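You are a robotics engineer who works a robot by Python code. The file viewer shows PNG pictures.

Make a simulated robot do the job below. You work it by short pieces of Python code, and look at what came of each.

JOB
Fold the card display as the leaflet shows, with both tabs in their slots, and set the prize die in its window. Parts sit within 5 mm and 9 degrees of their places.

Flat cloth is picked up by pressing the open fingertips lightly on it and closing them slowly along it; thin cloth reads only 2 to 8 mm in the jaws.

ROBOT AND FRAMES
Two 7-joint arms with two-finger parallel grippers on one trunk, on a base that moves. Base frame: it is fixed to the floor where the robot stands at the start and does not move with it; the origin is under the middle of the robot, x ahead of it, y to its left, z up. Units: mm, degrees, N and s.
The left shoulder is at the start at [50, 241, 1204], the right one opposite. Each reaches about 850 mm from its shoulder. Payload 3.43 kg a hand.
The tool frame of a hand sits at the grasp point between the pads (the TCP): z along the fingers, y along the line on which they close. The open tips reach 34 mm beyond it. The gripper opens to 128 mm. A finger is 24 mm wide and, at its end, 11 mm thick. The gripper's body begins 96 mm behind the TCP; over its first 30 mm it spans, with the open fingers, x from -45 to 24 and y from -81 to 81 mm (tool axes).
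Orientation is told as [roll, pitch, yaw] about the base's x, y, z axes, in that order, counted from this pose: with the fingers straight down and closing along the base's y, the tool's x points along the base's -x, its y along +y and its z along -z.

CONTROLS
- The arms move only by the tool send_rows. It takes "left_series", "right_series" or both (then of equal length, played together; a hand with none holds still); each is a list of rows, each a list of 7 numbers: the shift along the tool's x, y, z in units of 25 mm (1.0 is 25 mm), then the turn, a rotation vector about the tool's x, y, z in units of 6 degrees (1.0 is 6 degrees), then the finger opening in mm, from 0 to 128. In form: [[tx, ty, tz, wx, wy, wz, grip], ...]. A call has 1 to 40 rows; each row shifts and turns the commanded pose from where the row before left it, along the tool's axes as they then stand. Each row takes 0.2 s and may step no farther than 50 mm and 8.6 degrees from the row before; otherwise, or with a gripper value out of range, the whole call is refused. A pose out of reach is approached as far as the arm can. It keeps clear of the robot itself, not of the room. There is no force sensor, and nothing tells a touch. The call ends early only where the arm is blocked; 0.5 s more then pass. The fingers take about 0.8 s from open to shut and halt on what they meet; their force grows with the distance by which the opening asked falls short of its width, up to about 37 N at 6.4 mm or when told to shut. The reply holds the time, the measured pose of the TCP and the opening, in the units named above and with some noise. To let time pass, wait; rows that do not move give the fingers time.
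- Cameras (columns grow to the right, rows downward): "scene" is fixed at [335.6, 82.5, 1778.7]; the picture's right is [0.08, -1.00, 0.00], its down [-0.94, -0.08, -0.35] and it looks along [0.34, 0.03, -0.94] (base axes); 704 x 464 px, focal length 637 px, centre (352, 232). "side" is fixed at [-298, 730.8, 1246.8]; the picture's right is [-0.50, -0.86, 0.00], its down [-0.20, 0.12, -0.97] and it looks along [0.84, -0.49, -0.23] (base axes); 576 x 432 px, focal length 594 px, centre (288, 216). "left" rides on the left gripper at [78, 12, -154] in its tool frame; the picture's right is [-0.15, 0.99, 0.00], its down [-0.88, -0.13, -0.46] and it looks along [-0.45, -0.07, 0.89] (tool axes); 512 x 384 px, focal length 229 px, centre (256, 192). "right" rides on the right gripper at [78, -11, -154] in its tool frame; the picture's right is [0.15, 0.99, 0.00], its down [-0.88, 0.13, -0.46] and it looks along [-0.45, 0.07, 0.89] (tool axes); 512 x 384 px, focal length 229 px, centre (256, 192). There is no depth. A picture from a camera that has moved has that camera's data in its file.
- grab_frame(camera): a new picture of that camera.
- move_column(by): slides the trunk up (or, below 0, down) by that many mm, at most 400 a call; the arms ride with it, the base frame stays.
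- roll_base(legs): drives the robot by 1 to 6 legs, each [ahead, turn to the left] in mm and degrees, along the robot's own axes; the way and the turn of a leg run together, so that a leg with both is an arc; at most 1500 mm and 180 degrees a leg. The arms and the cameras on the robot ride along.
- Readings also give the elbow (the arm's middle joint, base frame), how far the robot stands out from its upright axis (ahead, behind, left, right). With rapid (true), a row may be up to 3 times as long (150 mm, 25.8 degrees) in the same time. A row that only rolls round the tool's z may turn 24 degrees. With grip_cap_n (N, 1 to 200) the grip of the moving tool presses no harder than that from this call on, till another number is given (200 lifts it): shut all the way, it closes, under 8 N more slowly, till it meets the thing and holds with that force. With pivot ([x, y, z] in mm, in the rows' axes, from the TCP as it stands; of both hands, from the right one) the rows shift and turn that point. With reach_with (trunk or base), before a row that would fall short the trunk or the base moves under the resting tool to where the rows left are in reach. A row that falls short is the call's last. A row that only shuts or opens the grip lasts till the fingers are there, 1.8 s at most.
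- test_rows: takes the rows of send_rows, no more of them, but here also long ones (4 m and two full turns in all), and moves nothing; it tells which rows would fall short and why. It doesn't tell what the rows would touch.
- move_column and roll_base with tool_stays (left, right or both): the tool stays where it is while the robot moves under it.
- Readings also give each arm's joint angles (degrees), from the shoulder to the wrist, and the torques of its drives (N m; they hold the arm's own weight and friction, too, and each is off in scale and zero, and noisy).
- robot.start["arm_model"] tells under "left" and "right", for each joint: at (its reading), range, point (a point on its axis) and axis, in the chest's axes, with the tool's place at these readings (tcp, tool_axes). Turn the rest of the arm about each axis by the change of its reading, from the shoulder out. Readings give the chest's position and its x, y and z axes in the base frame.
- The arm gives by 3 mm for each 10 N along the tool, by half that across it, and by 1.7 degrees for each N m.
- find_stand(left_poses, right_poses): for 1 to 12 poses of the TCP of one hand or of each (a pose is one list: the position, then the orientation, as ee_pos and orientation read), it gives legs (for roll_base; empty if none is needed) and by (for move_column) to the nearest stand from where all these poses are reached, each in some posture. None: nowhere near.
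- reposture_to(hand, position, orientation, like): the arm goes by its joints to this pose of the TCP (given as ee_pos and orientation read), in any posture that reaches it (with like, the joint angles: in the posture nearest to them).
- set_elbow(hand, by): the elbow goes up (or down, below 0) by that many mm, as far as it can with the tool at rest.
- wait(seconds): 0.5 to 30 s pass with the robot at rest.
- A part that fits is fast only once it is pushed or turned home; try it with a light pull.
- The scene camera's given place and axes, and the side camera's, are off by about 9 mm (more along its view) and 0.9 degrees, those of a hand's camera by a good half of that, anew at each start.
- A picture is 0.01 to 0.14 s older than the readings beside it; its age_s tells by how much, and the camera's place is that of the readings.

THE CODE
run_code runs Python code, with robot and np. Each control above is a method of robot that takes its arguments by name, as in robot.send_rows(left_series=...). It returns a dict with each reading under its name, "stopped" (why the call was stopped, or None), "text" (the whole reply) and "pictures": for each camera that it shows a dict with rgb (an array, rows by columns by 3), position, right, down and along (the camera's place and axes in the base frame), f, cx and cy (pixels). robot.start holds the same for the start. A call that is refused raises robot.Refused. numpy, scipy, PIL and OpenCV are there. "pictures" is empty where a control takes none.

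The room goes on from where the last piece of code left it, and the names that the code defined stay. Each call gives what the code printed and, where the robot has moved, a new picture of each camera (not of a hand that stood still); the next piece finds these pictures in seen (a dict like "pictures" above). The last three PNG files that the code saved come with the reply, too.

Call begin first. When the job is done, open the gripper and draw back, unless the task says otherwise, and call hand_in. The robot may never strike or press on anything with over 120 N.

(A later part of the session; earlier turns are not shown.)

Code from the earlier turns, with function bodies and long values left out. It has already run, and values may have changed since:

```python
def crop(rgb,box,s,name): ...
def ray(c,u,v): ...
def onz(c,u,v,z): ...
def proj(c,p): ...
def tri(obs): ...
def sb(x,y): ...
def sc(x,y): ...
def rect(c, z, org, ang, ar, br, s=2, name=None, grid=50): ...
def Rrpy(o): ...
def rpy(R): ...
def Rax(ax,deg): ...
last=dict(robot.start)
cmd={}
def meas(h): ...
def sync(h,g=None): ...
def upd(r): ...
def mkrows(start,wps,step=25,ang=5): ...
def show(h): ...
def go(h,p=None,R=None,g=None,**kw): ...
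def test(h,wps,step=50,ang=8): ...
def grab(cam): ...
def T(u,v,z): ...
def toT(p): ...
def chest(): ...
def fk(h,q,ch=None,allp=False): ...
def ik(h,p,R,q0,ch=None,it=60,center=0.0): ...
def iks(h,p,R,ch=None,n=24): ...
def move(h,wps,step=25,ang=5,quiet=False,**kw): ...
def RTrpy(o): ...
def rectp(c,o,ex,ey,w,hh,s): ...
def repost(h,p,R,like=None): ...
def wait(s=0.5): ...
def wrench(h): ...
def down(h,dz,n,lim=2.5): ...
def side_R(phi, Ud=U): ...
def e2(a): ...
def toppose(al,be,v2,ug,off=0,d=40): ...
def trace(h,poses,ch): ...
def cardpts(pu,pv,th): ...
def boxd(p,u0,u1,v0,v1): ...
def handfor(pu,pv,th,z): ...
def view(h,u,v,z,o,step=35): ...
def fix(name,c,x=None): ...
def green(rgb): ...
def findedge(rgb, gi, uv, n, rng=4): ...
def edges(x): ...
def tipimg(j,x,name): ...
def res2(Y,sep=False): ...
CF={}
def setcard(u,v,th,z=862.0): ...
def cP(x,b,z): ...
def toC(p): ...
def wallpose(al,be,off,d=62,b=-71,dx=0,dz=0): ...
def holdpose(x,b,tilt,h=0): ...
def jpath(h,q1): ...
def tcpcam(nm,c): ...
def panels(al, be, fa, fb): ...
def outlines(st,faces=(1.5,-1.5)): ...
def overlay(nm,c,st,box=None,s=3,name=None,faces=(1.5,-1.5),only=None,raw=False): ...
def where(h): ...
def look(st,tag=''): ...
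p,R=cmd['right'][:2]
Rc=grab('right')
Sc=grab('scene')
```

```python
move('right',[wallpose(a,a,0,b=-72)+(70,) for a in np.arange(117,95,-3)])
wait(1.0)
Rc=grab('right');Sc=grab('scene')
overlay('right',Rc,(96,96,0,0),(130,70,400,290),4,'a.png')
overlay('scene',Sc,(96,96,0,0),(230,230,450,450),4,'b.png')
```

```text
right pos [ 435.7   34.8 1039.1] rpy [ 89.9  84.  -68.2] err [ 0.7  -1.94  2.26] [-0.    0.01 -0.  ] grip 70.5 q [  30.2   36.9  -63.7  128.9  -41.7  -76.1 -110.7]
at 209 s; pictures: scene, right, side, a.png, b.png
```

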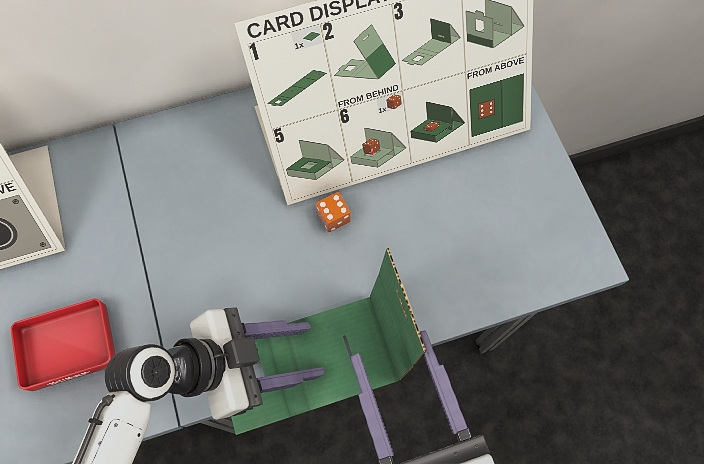

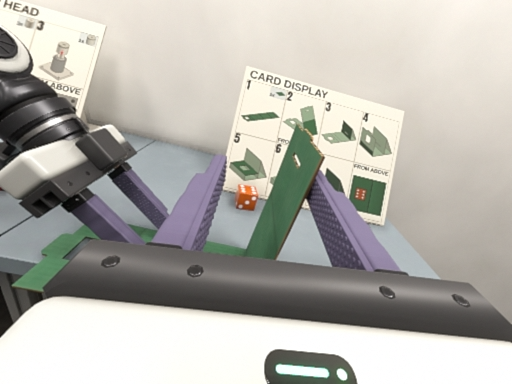

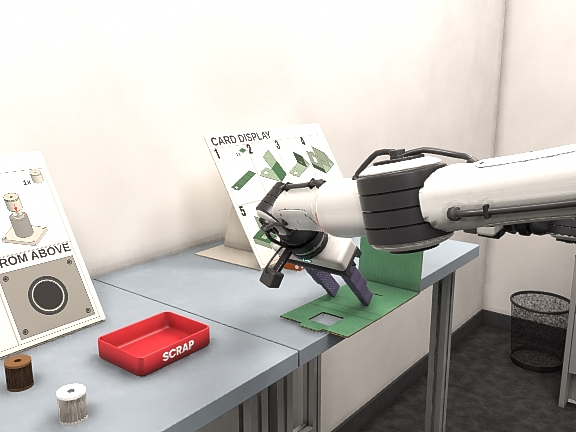

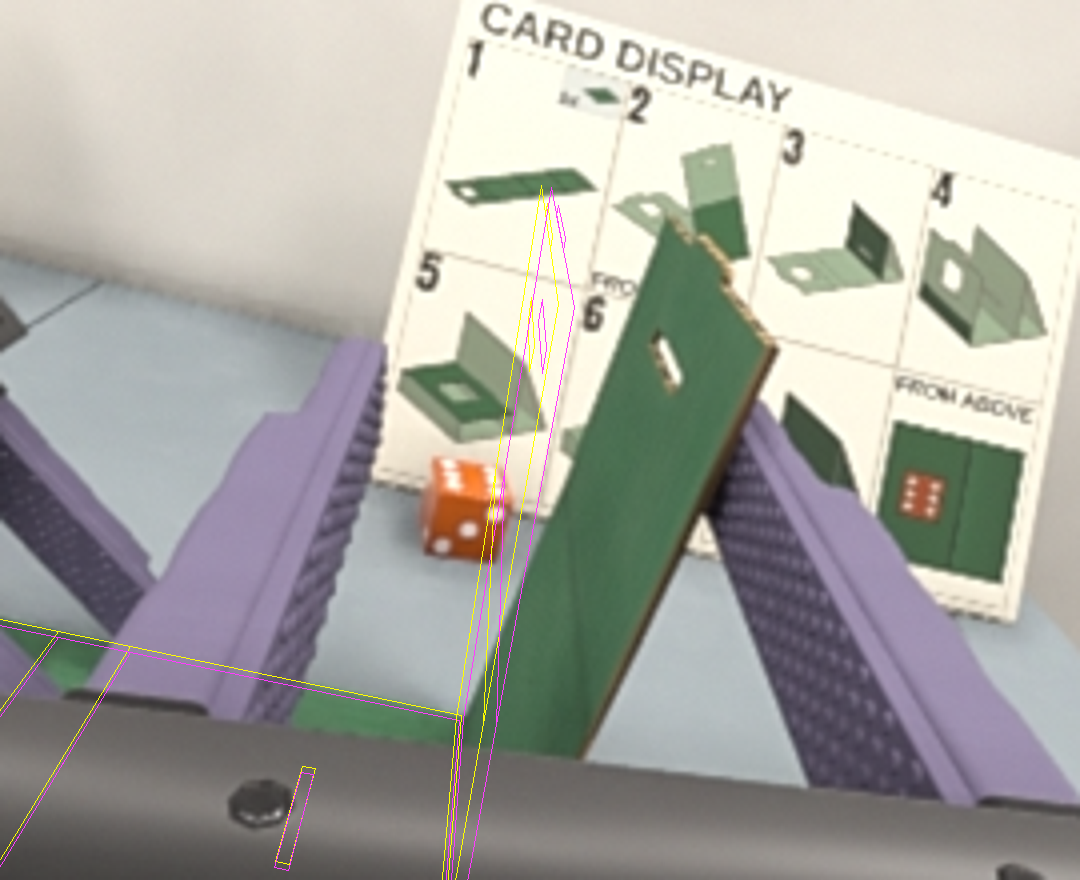

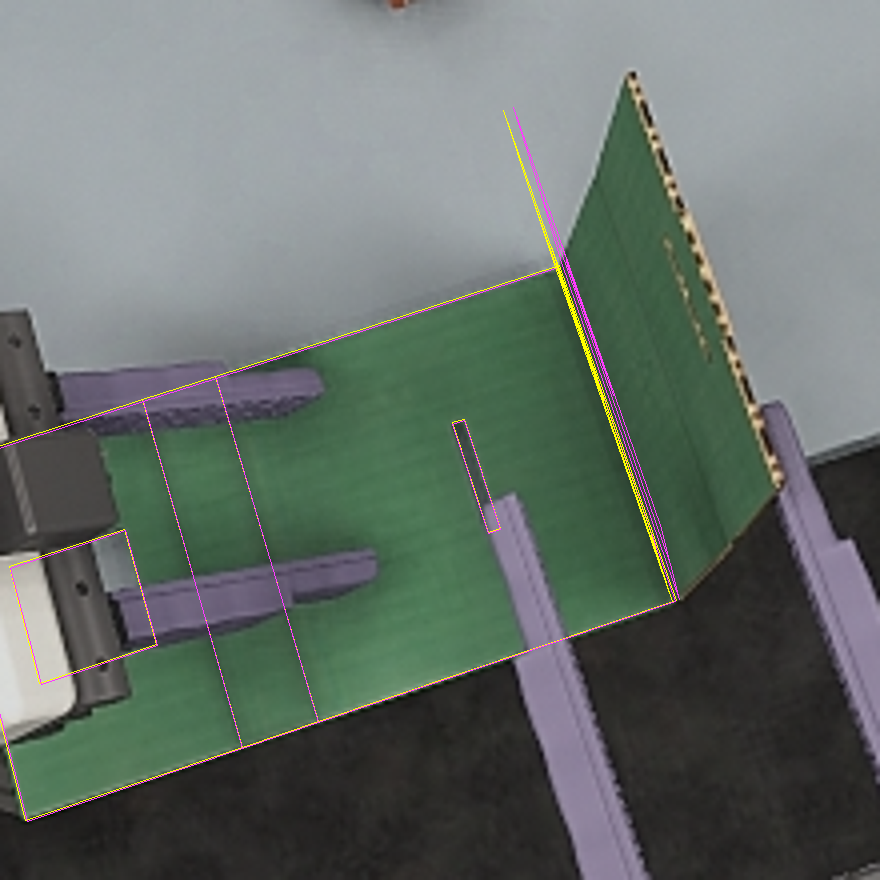

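```python
move('right',[wallpose(a,a,0,b=-72)+(70,) for a in np.arange(93,71,-3)])
wait(1.0)
Rc=grab('right');Sc=grab('scene')
overlay('right',Rc,(72,72,0,0),(130,70,400,290),4,'a.png')
overlay('scene',Sc,(72,72,0,0),(280,230,500,450),4,'b.png')
```

```text
right pos [ 462.2  -30.9 1030.6] rpy [-90.1  72.2 112. ] err [ 0.08 -0.18  1.4 ] [-0.17 -0.1   0.19] grip 70.5 q [ 20.3  50.  -52.7 132.  -40.4 -65.3 -80.8]
at 212 s; pictures: scene, right, side, a.png, b.png
```

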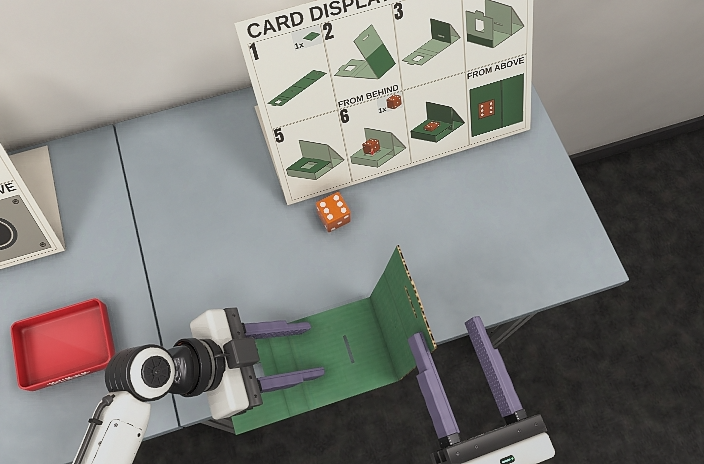

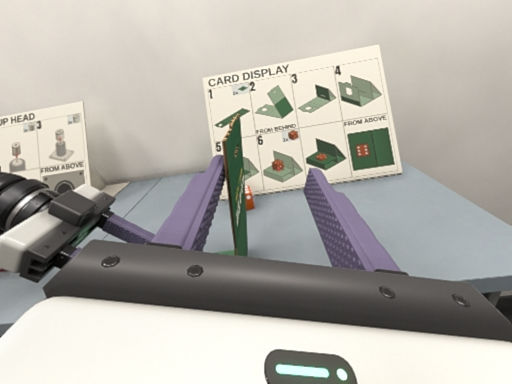

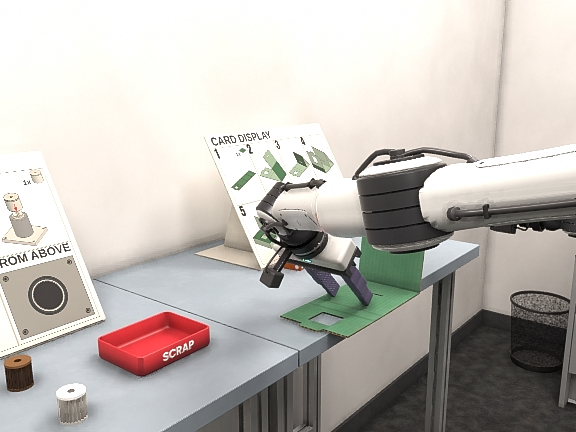

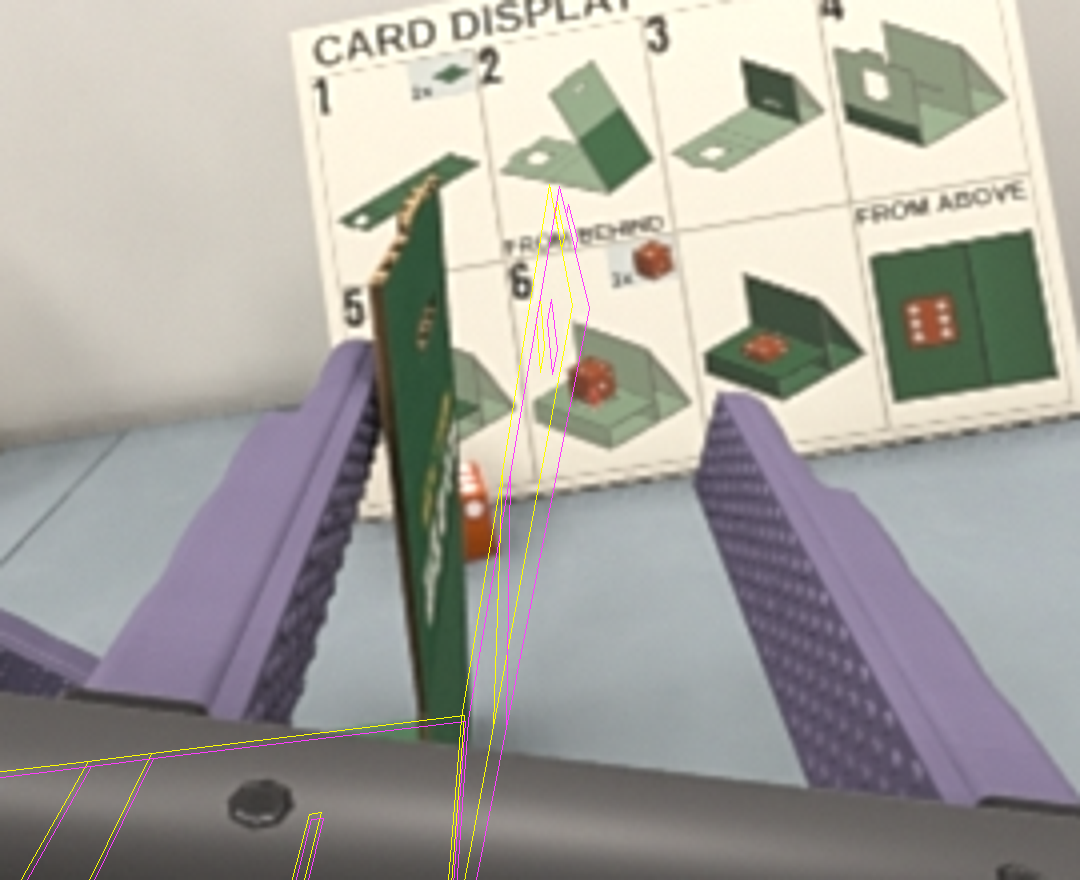

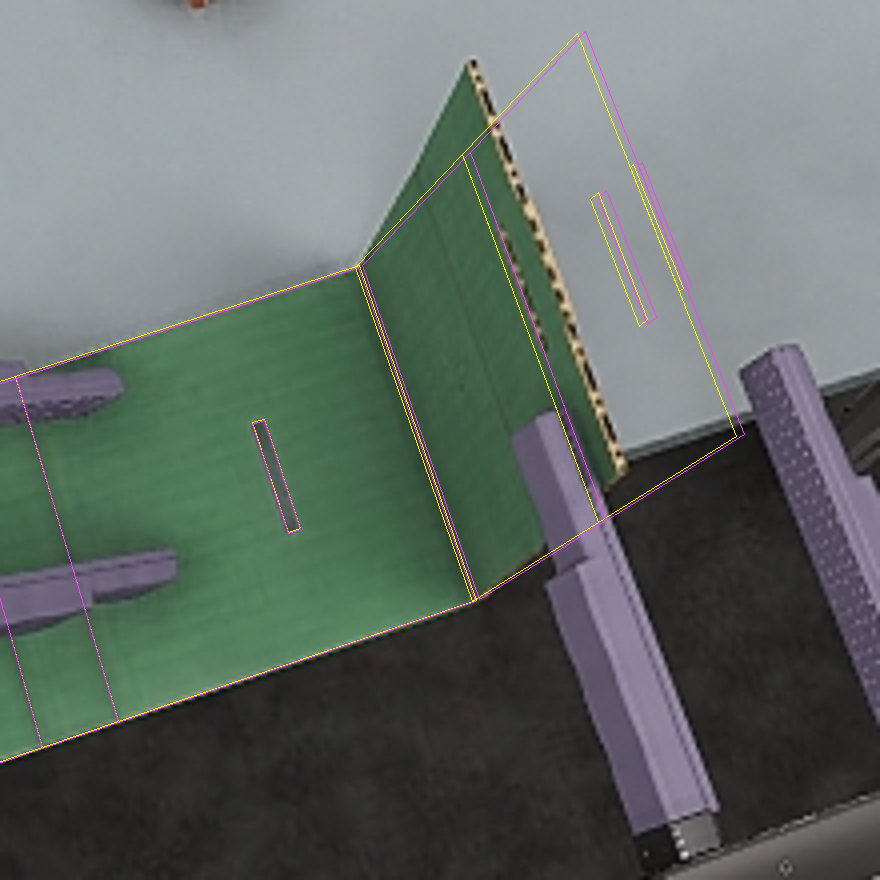

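```python
move('right',[wallpose(80,80,0,b=-72)+(70,),wallpose(80,80,0,b=-125)+(70,)],step=12)
p,_=wallpose(80,80,0,b=-125,d=72)
move('right',[(p,side_R(80-k,CF['U']),50) for k in range(12,181,12)],ang=8)
wait(0.8)
Rc=where('right');Sc=grab('scene')
overlay('right',Rc,(81,81,0,0),(130,0,400,290),3.3,'a.png')
overlay('scene',Sc,(81,81,0,0),(280,230,500,450),4,'b.png')
```

```text
right pos [ 403.5  -28.7 1035.7] rpy [-90.5  79.9 111.7] err [-0.57 -0.3   0.57] [ 0.13 -0.04  0.29] grip 70.5 q [ 17.4  48.  -58.4 140.  -47.  -74.1 -92. ]
right pos [ 404.1  -30.2 1047.7] rpy [ 89.5 -79.8 -67.3] err [-0.61 -0.18  2.72] [0.15 0.16 0.31] grip 50.5 q [-14.3  12.5 -20.8 141.6 -36.6 -42.8  45.7]
right card frame: cmd [  32.26 -125.    182.98] read [  32.28 -126.53  185.4 ] cam [  32.94 -124.07  185.04] rot err cam [-0.18  0.11  0.21]
at 221 s; pictures: scene, right, side, a.png, b.png
```

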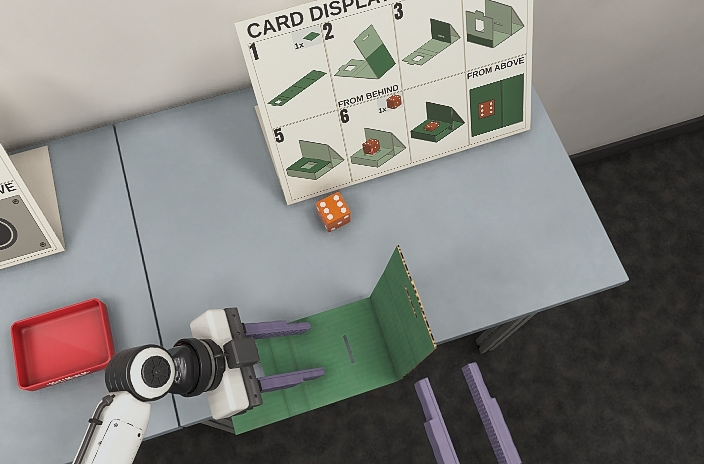

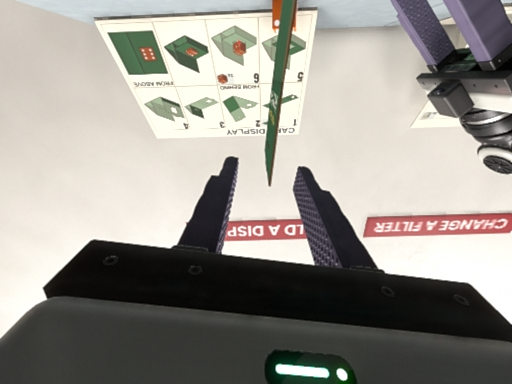

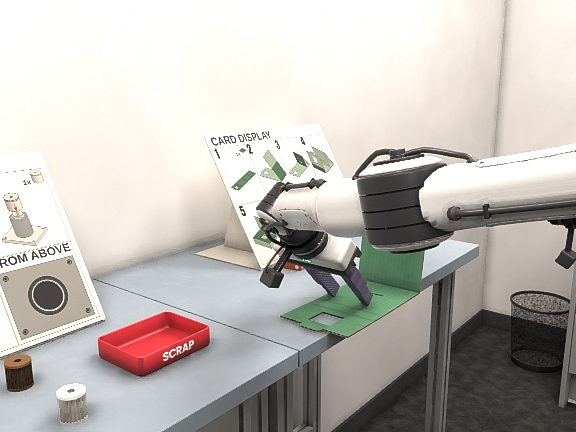

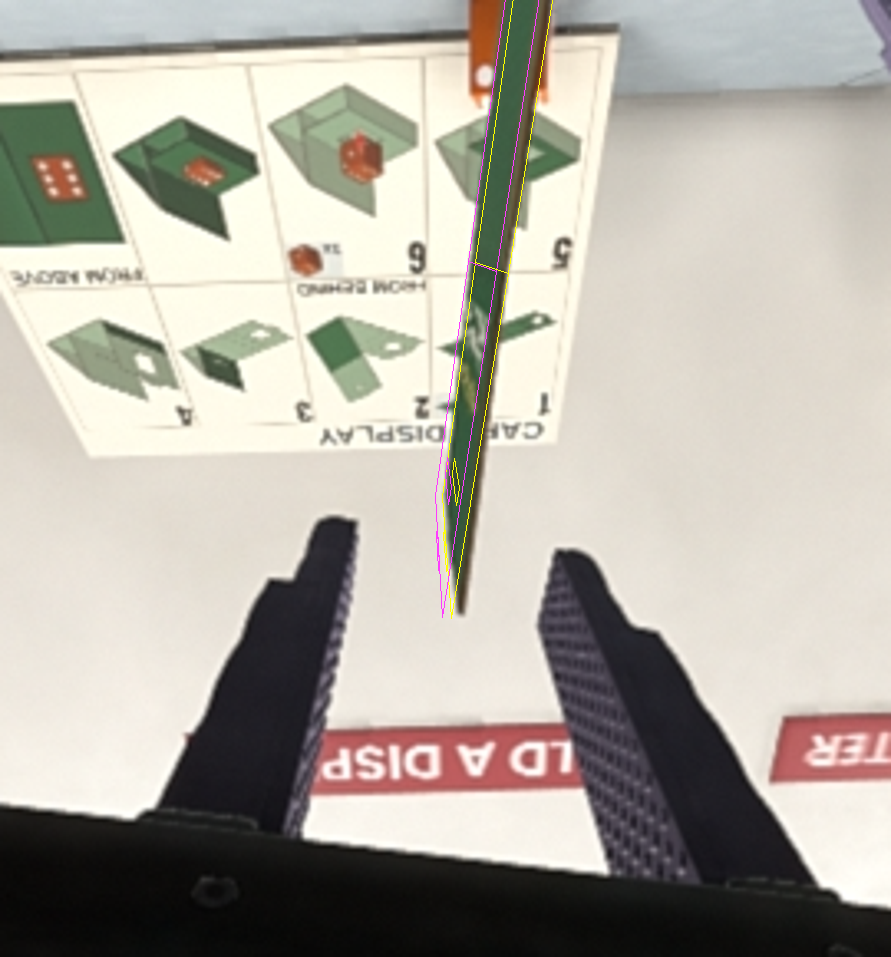

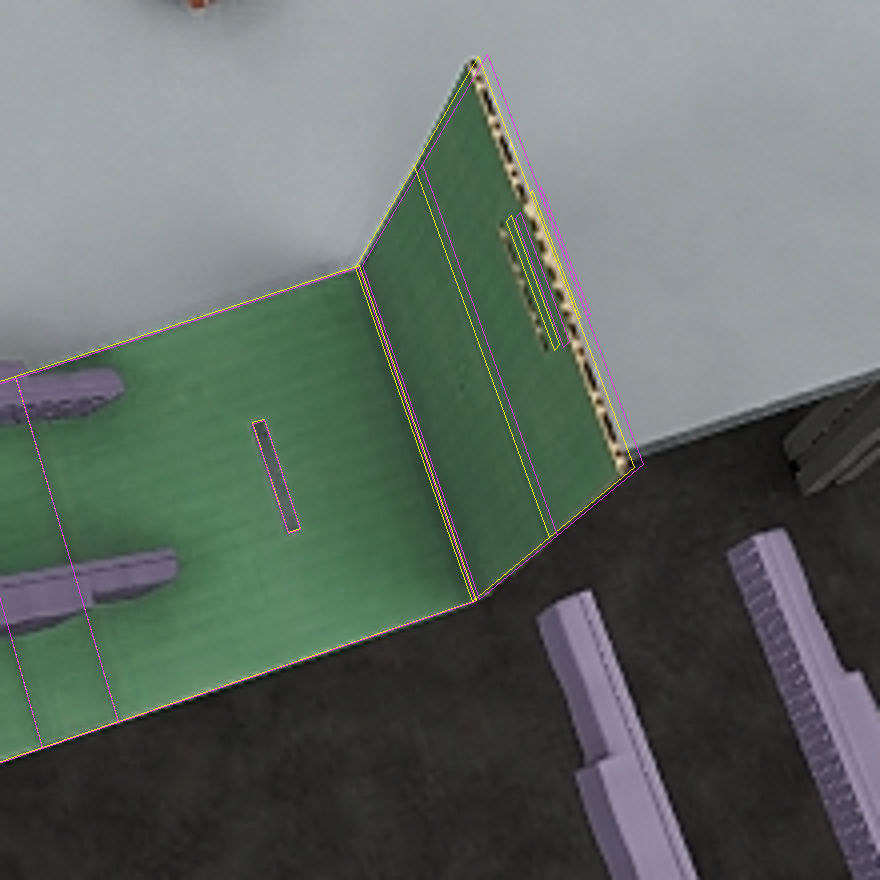

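```python
go('right',*wallpose(82,82,180,d=70,b=-110),30,step=10)
go('right',*wallpose(82,82,180,d=70,b=-72),step=8);wait(0.5)
Rc=where('right')
go('right',g=0,grip_cap_n=30);wait(1.0);show('right')
Rc=where('right');Sc=grab('scene')
overlay('right',Rc,(82,82,0,0),(200,60,340,290),4,'a.png',raw=True)
overlay('scene',Sc,(82,82,0,0),(340,230,480,420),4,'b.png',raw=True)
test('right',[wallpose(a,a,180,d=72,b=-72)+(0,) for a in range(90,171,8)])
test('right',[wallpose(100,a,180,d=72,b=-72)+(0,) for a in range(100,245,8)]+[wallpose(108,264,180,d=72,b=-72)+(0,),wallpose(118,272,180,d=72,b=-72)+(0,)])
```

```text
right pos [ 416.8  -19.2 1046.6] rpy [ 89.2 -81.8 -67.1] err [ 0.66 -0.98  2.59] [0.14 0.18 0.21] grip 30.4 q [-11.   11.8 -21.7 138.7 -36.8 -43.5  44. ]
right pos [ 450.8   -4.6 1046.1] rpy [ 89.6 -81.9 -67.6] err [-0.6  -0.55  2.09] [0.07 0.09 0.1 ] grip 30.4 q [ -3.6  11.4 -20.5 132.5 -32.7 -43.9  43.1]
right card frame: cmd [ 25.58 -72.   182.01] read [ 25.67 -73.   183.9 ] cam [ 27.02 -71.23 185.36] rot err cam [-0.1   0.12  0.18]
right pos [ 450.3   -4.3 1046.2] rpy [ 89.7 -82.  -67.9] err [-1.1  -0.25  2.19] [-0.02  0.04 -0.1 ] grip 2.2 q [ -3.6  11.  -20.7 132.5 -33.2 -44.   43. ]
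right pos [ 452.4   -4.3 1045.5] rpy [ 89.8 -82.  -68. ] err [ 1.   -0.25  1.49] [-0.01  0.03 -0.1 ] grip 2.2 q [ -3.6  11.  -20.7 132.4 -33.3 -44.   43. ]
right card frame: cmd [ 25.58 -72.   182.01] read [ 26.19 -71.16 183.5 ] cam [ 27.56 -71.53 184.65] rot err cam [-0.07  0.04 -0.22]
11 every row is in reach
25 every row is in reach
at 227 s; pictures: scene, right, side, a.png, b.png
```

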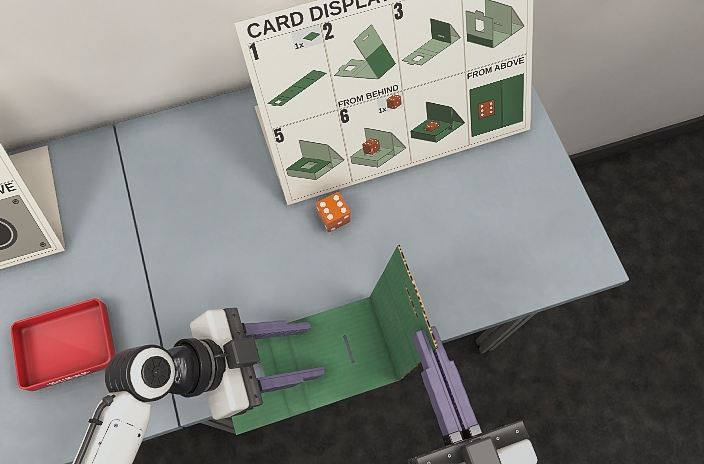

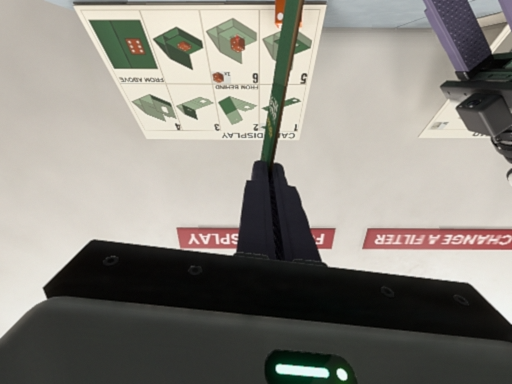

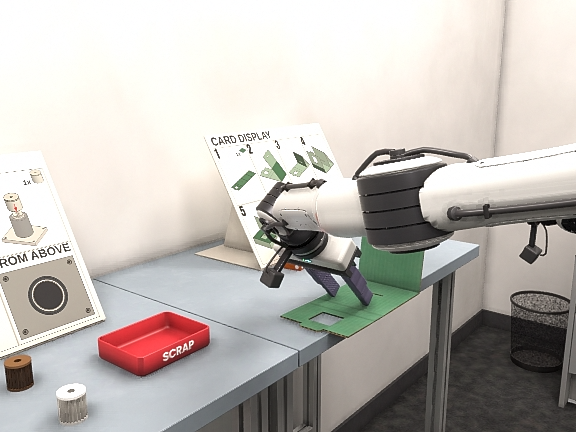

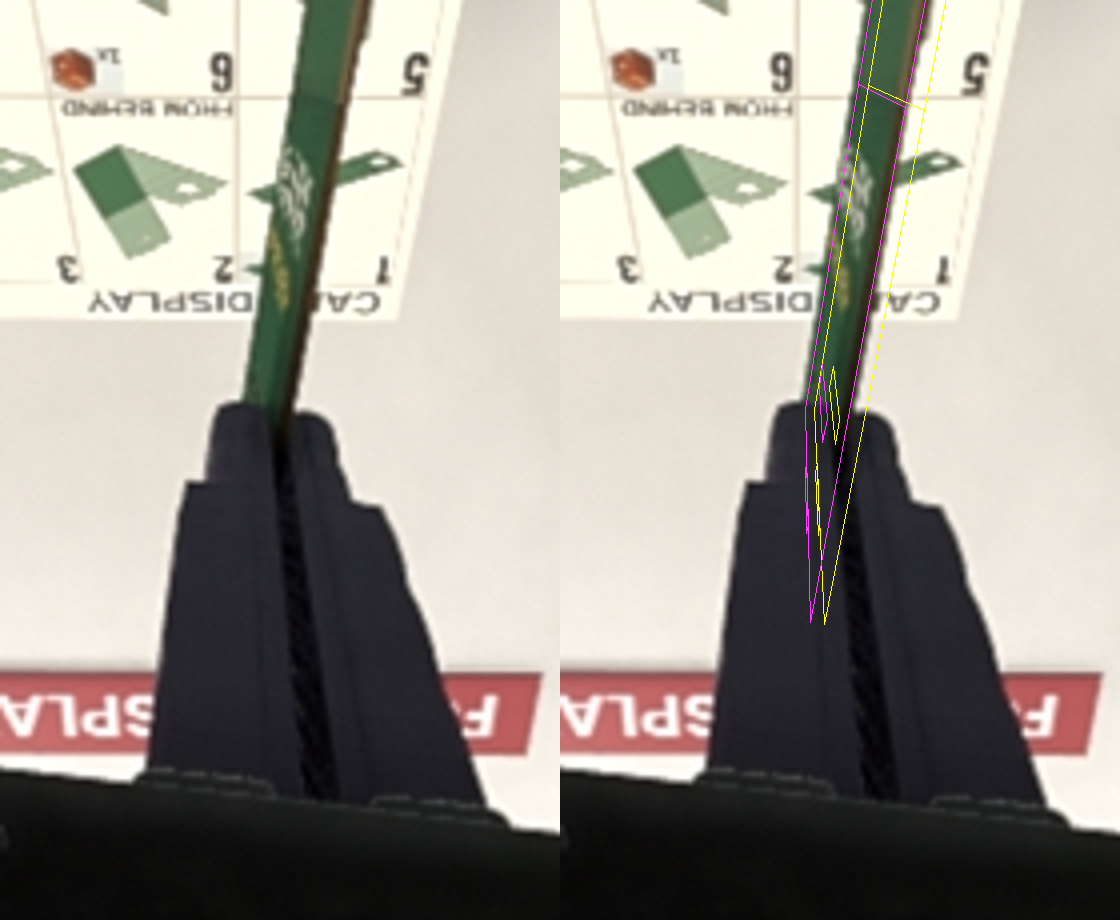

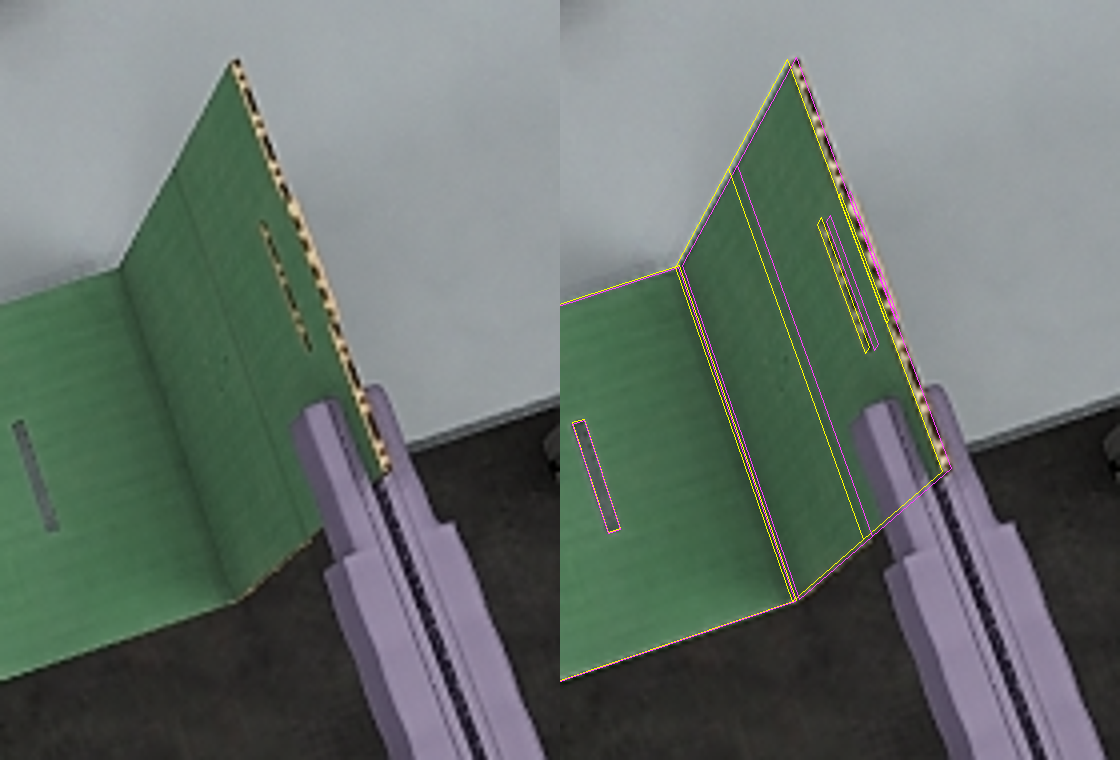

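```python
DG=72.2
move('right',[wallpose(a,a,180,d=DG,b=-72,dz=-1.5)+(0,) for a in np.arange(85,119,3)])
holdcmd=[cmd['left'][0].copy(),cmd['left'][1].copy()]
go('left',*holdpose(-114,14,45,4),step=3,quiet=True)
go('left',*holdpose(-275,14,45,22),step=20)
_=look((118,118,0,0))
```

```text
right pos [ 409.8  100.2 1026.5] rpy [-90.4 -61.7 112. ] err [ 0.52 -0.51  1.77] [-0.21 -0.29 -0.25] grip 2.2 q [  4.2   3.9 -41.3 120.3 -57.  -52.9  22.3]
left pos [415.  321.1 920.8] rpy [  0.3 -45.1 -68.6] err [ 1.73 -0.25  2.77] [-0.01 -0.23 -0.29] grip 56.0 q [ 78.   29.7 -88.1  48.1 130.6 -70.4 -84.8]
left [1.01 1.56 2.67] 56.0 [17.85, 0.03, 4.34, 0.1, 0.63, 0.26, 0.06]
right [ 0.57 -0.75  1.97] 2.2 [7.9, -3.24, 1.02, 3.46, -0.45, 0.31, -0.05]
at 233 s; pictures: scene, right, left, side, a.png, b.png, c.png
```

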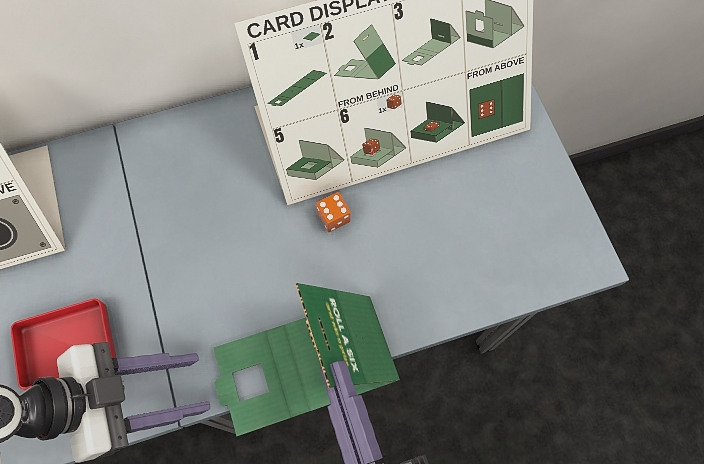

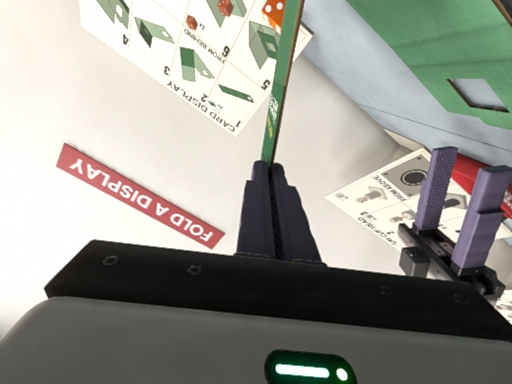

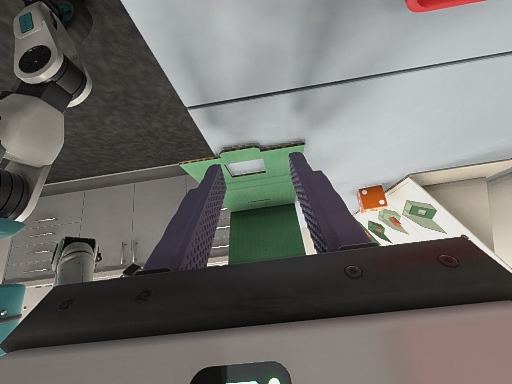

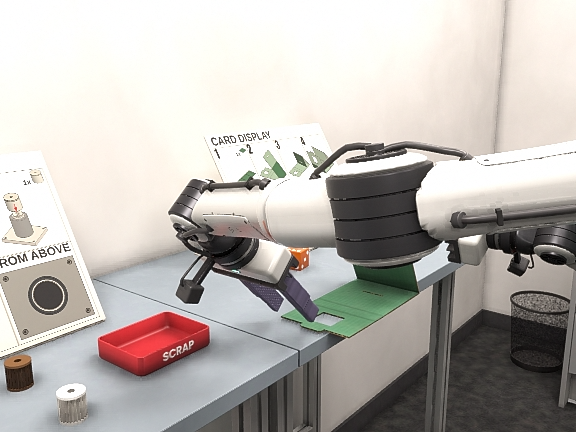

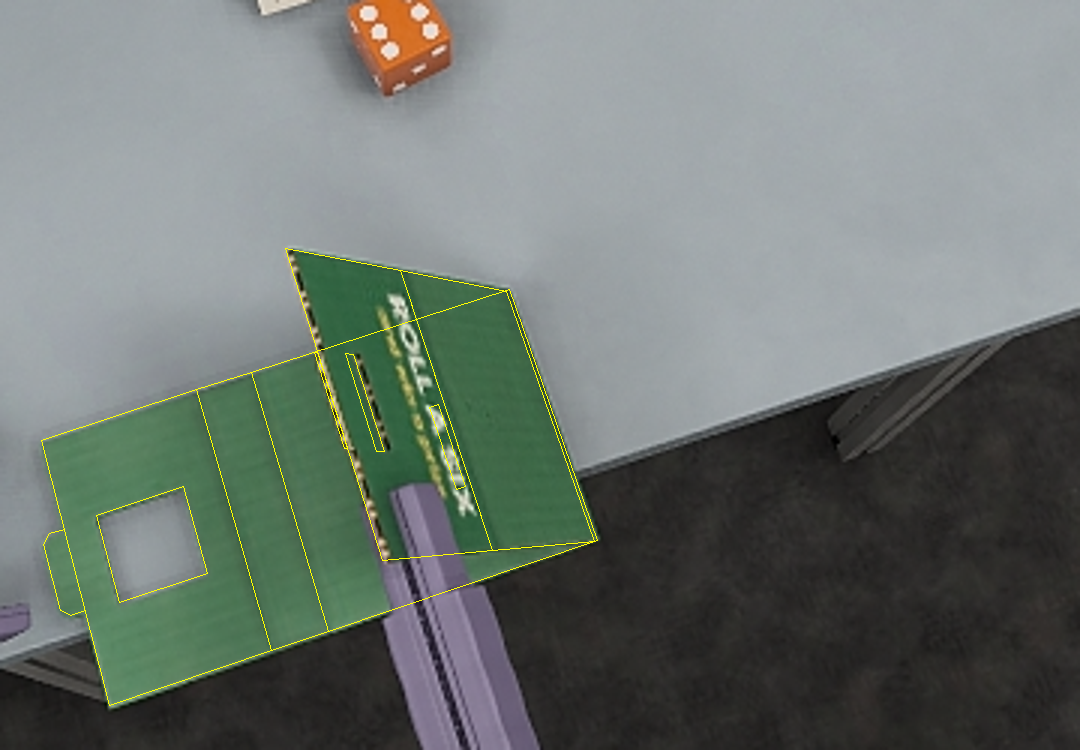

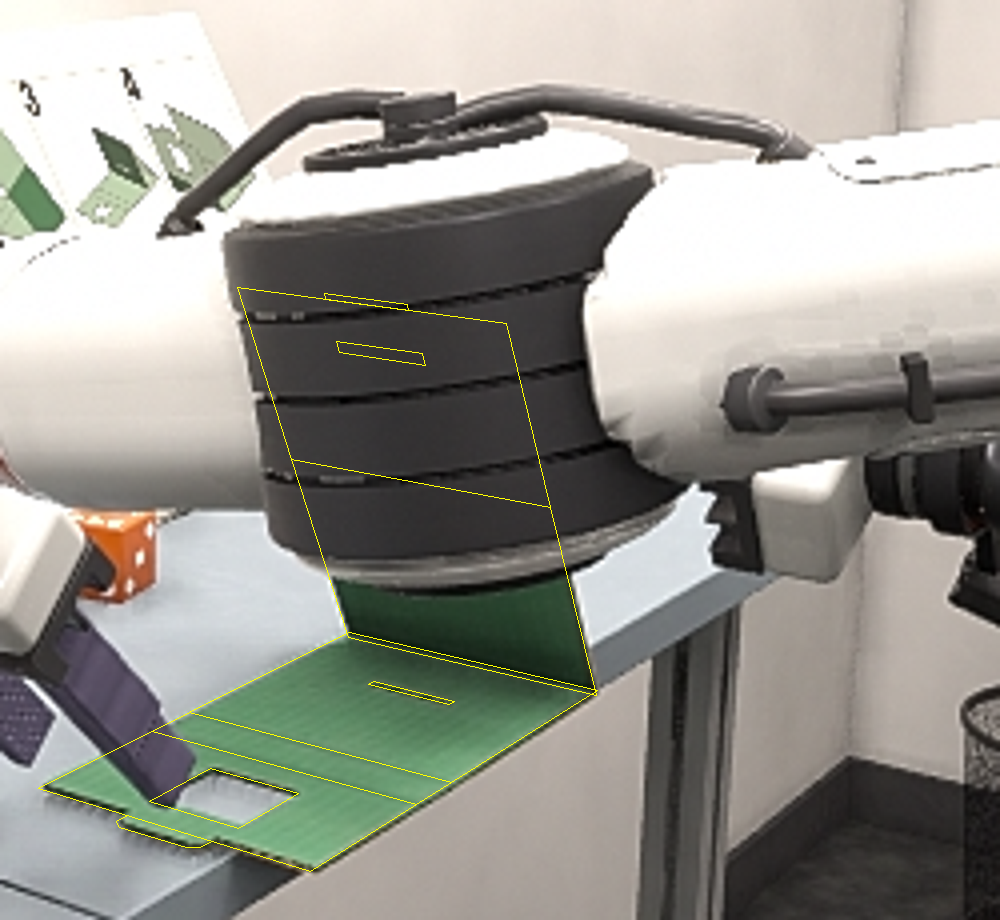

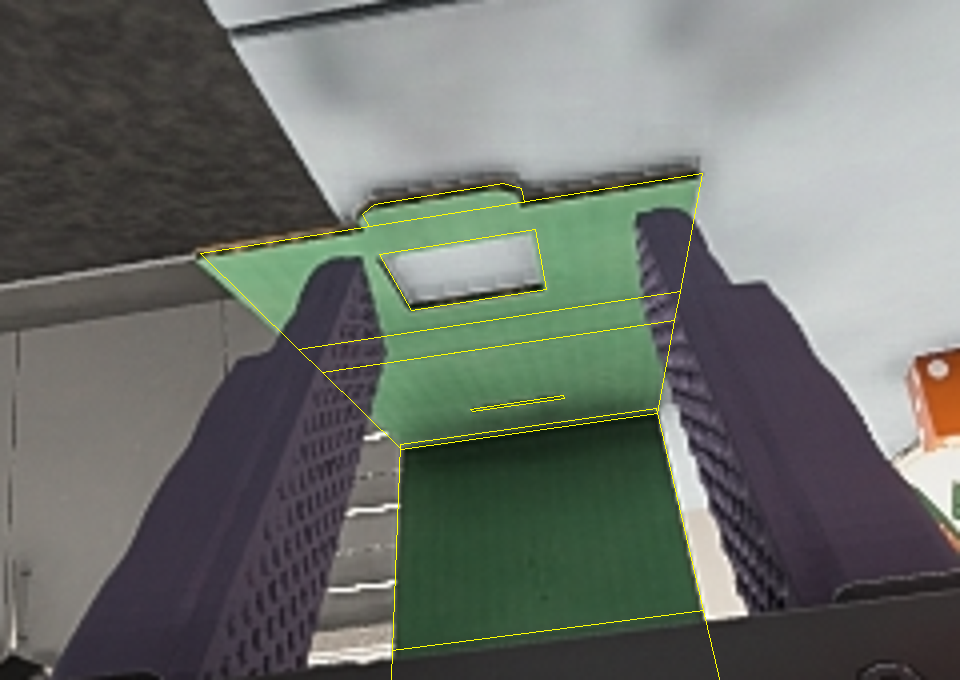

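```python
move('right',[wallpose(a,a,180,d=DG,b=-72,dz=-1.2)+(0,) for a in np.arange(121,164,3)])
_=look((163,163,0,0))
```

```text
right pos [378.7 179.6 928.1] rpy [-92.6 -14.9 112. ] err [ 3.19 -5.12 12.92] [-1.01 -3.1  -0.61] grip 9.6 q [ 12.8   1.3 -58.8  91.8 -77.1 -61.1   7.8]
left [ 1.19 -0.67  3.77] 56.0 [17.79, 0.52, 4.55, -0.03, 0.6, 0.26, 0.09]
right [ 5.72  1.03 12.92] 9.6 [-2.73, -3.86, -2.29, -1.33, 5.42, 0.86, 0.76]
at 237 s; pictures: scene, right, side, a.png, b.png, c.png
```

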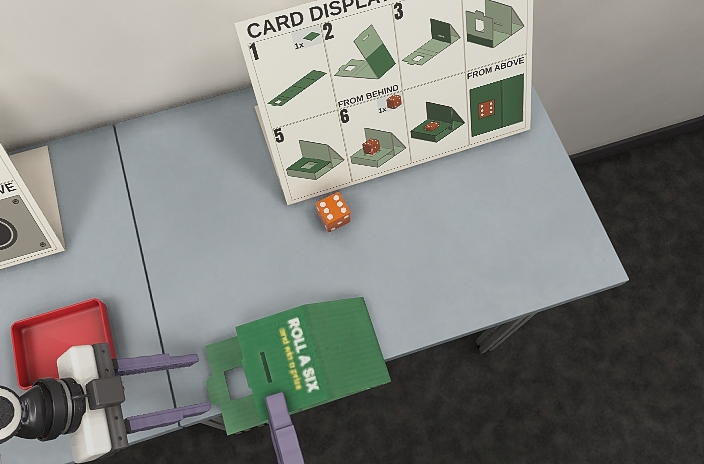

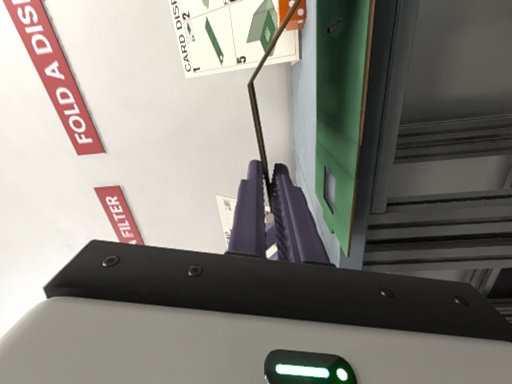

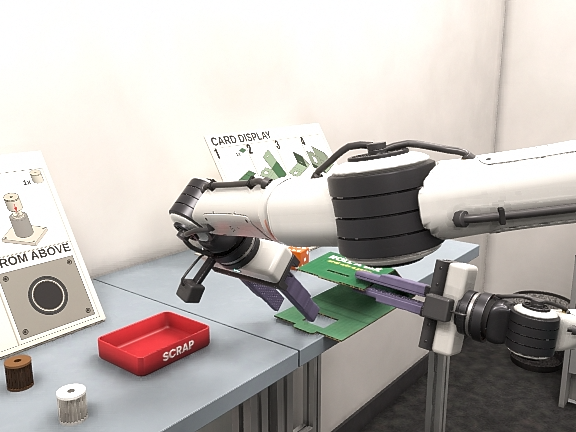

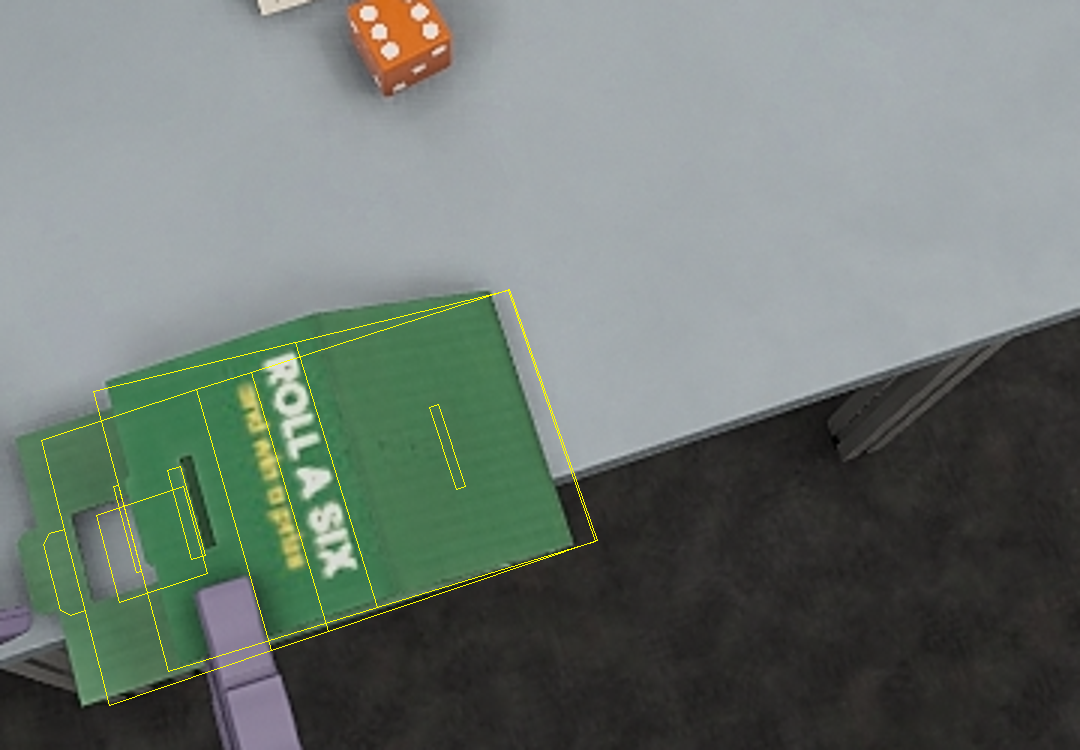

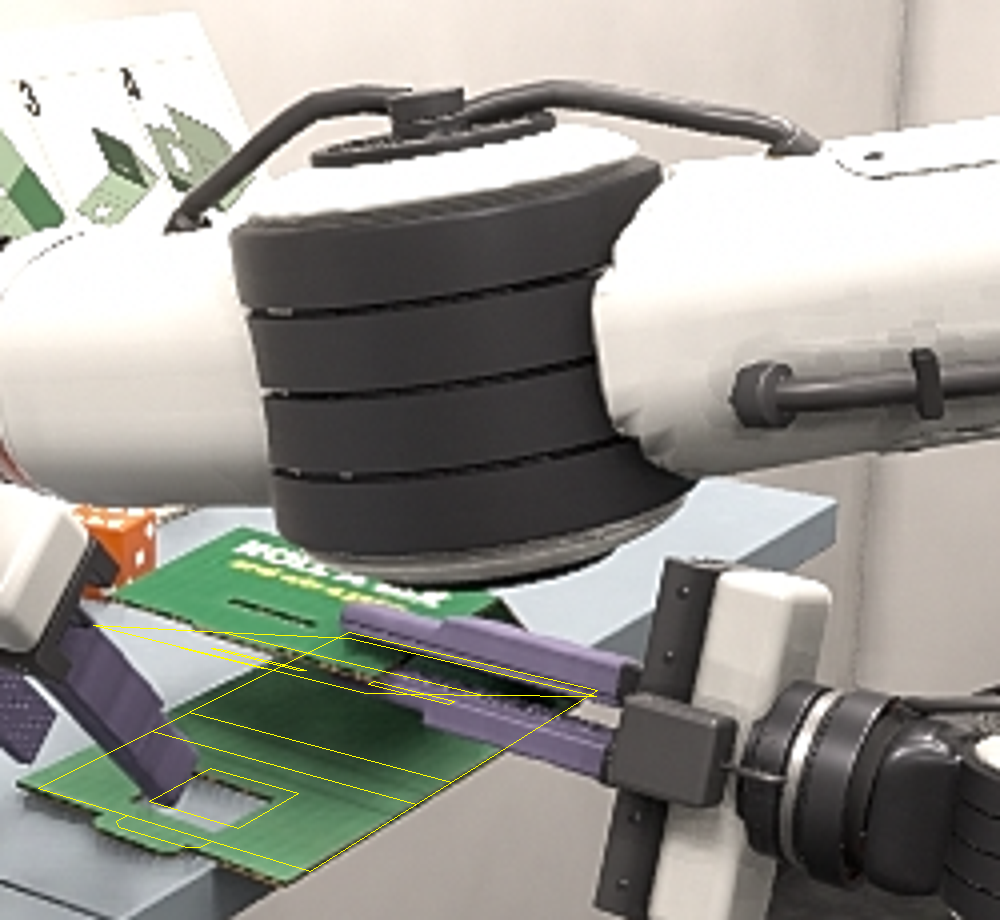

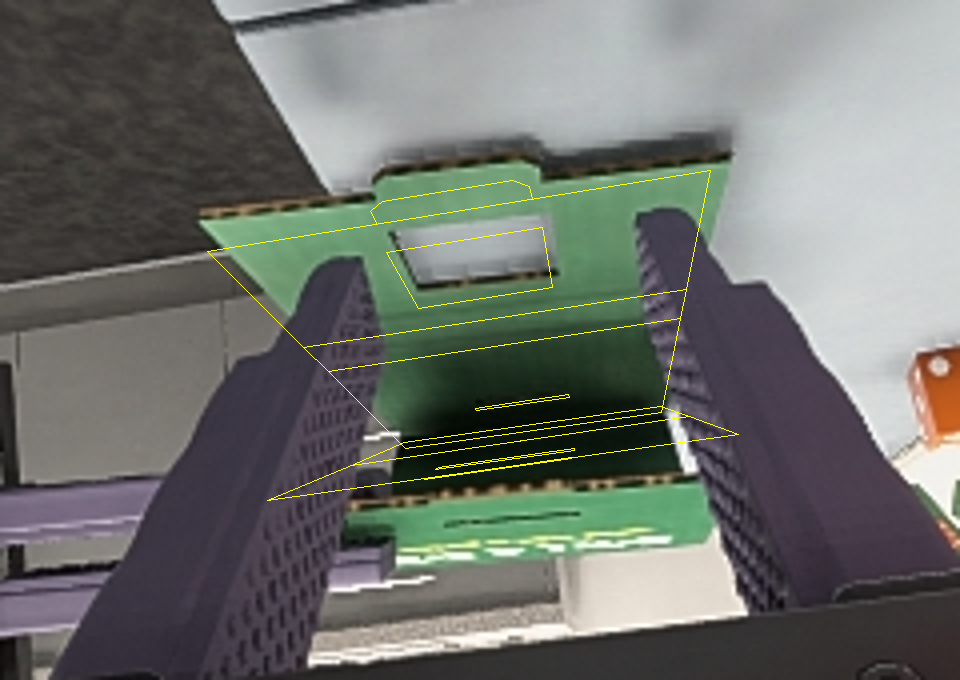

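```python
stopR=seen['right'];stopS=seen['scene'];stopD=seen['side']
move('right',[wallpose(a,a,180,d=DG,b=-72,dz=-1.2)+(0,) for a in np.arange(160,126,-3)])
_=look((127,127,0,0))
# the state at the stop, from the right camera's view of the near edge
cf=fix('right',stopR)
def onb(cf,u,v,b=-65):
    o,d=ray(cf,u,v);oc=toC(o);dc=np.array([d@CF['X'],d@CF['U'],d[2]]);return oc+dc*(b-oc[1])/dc[1]
A=onb(cf,250,85);B=onb(cf,303,0);C_=onb(cf,266,180)
print(A,B,C_,'alpha',np.degrees(np.arctan2((A-B)[2],(A-B)[0])),'beta',np.degrees(np.arctan2((C_-A)[2],(C_-A)[0])))
```

```text
right pos [ 401.1  121.9 1010.4] rpy [-89.9 -52.7 112.3] err [ 1.   -1.65  1.05] [-0.3  -0.06  0.48] grip 2.5 q [  8.2   5.7 -47.6 115.7 -60.  -57.2  20.5]
left [0.69 0.51 2.77] 56.0 [17.89, 0.31, 4.46, -0.04, 0.61, 0.28, 0.09]
right [1.9  0.31 1.05] 2.5 [8.0, -3.93, 1.35, 3.12, -0.39, 0.21, 0.03]
[-97.51 -65.    71.01] [-58.77 -65.    36.72] [-164.51  -65.     67.04] alpha 138.48182315721422 beta -176.60952887938376
at 240 s; pictures: scene, right, side, a.png, b.png, c.png
```

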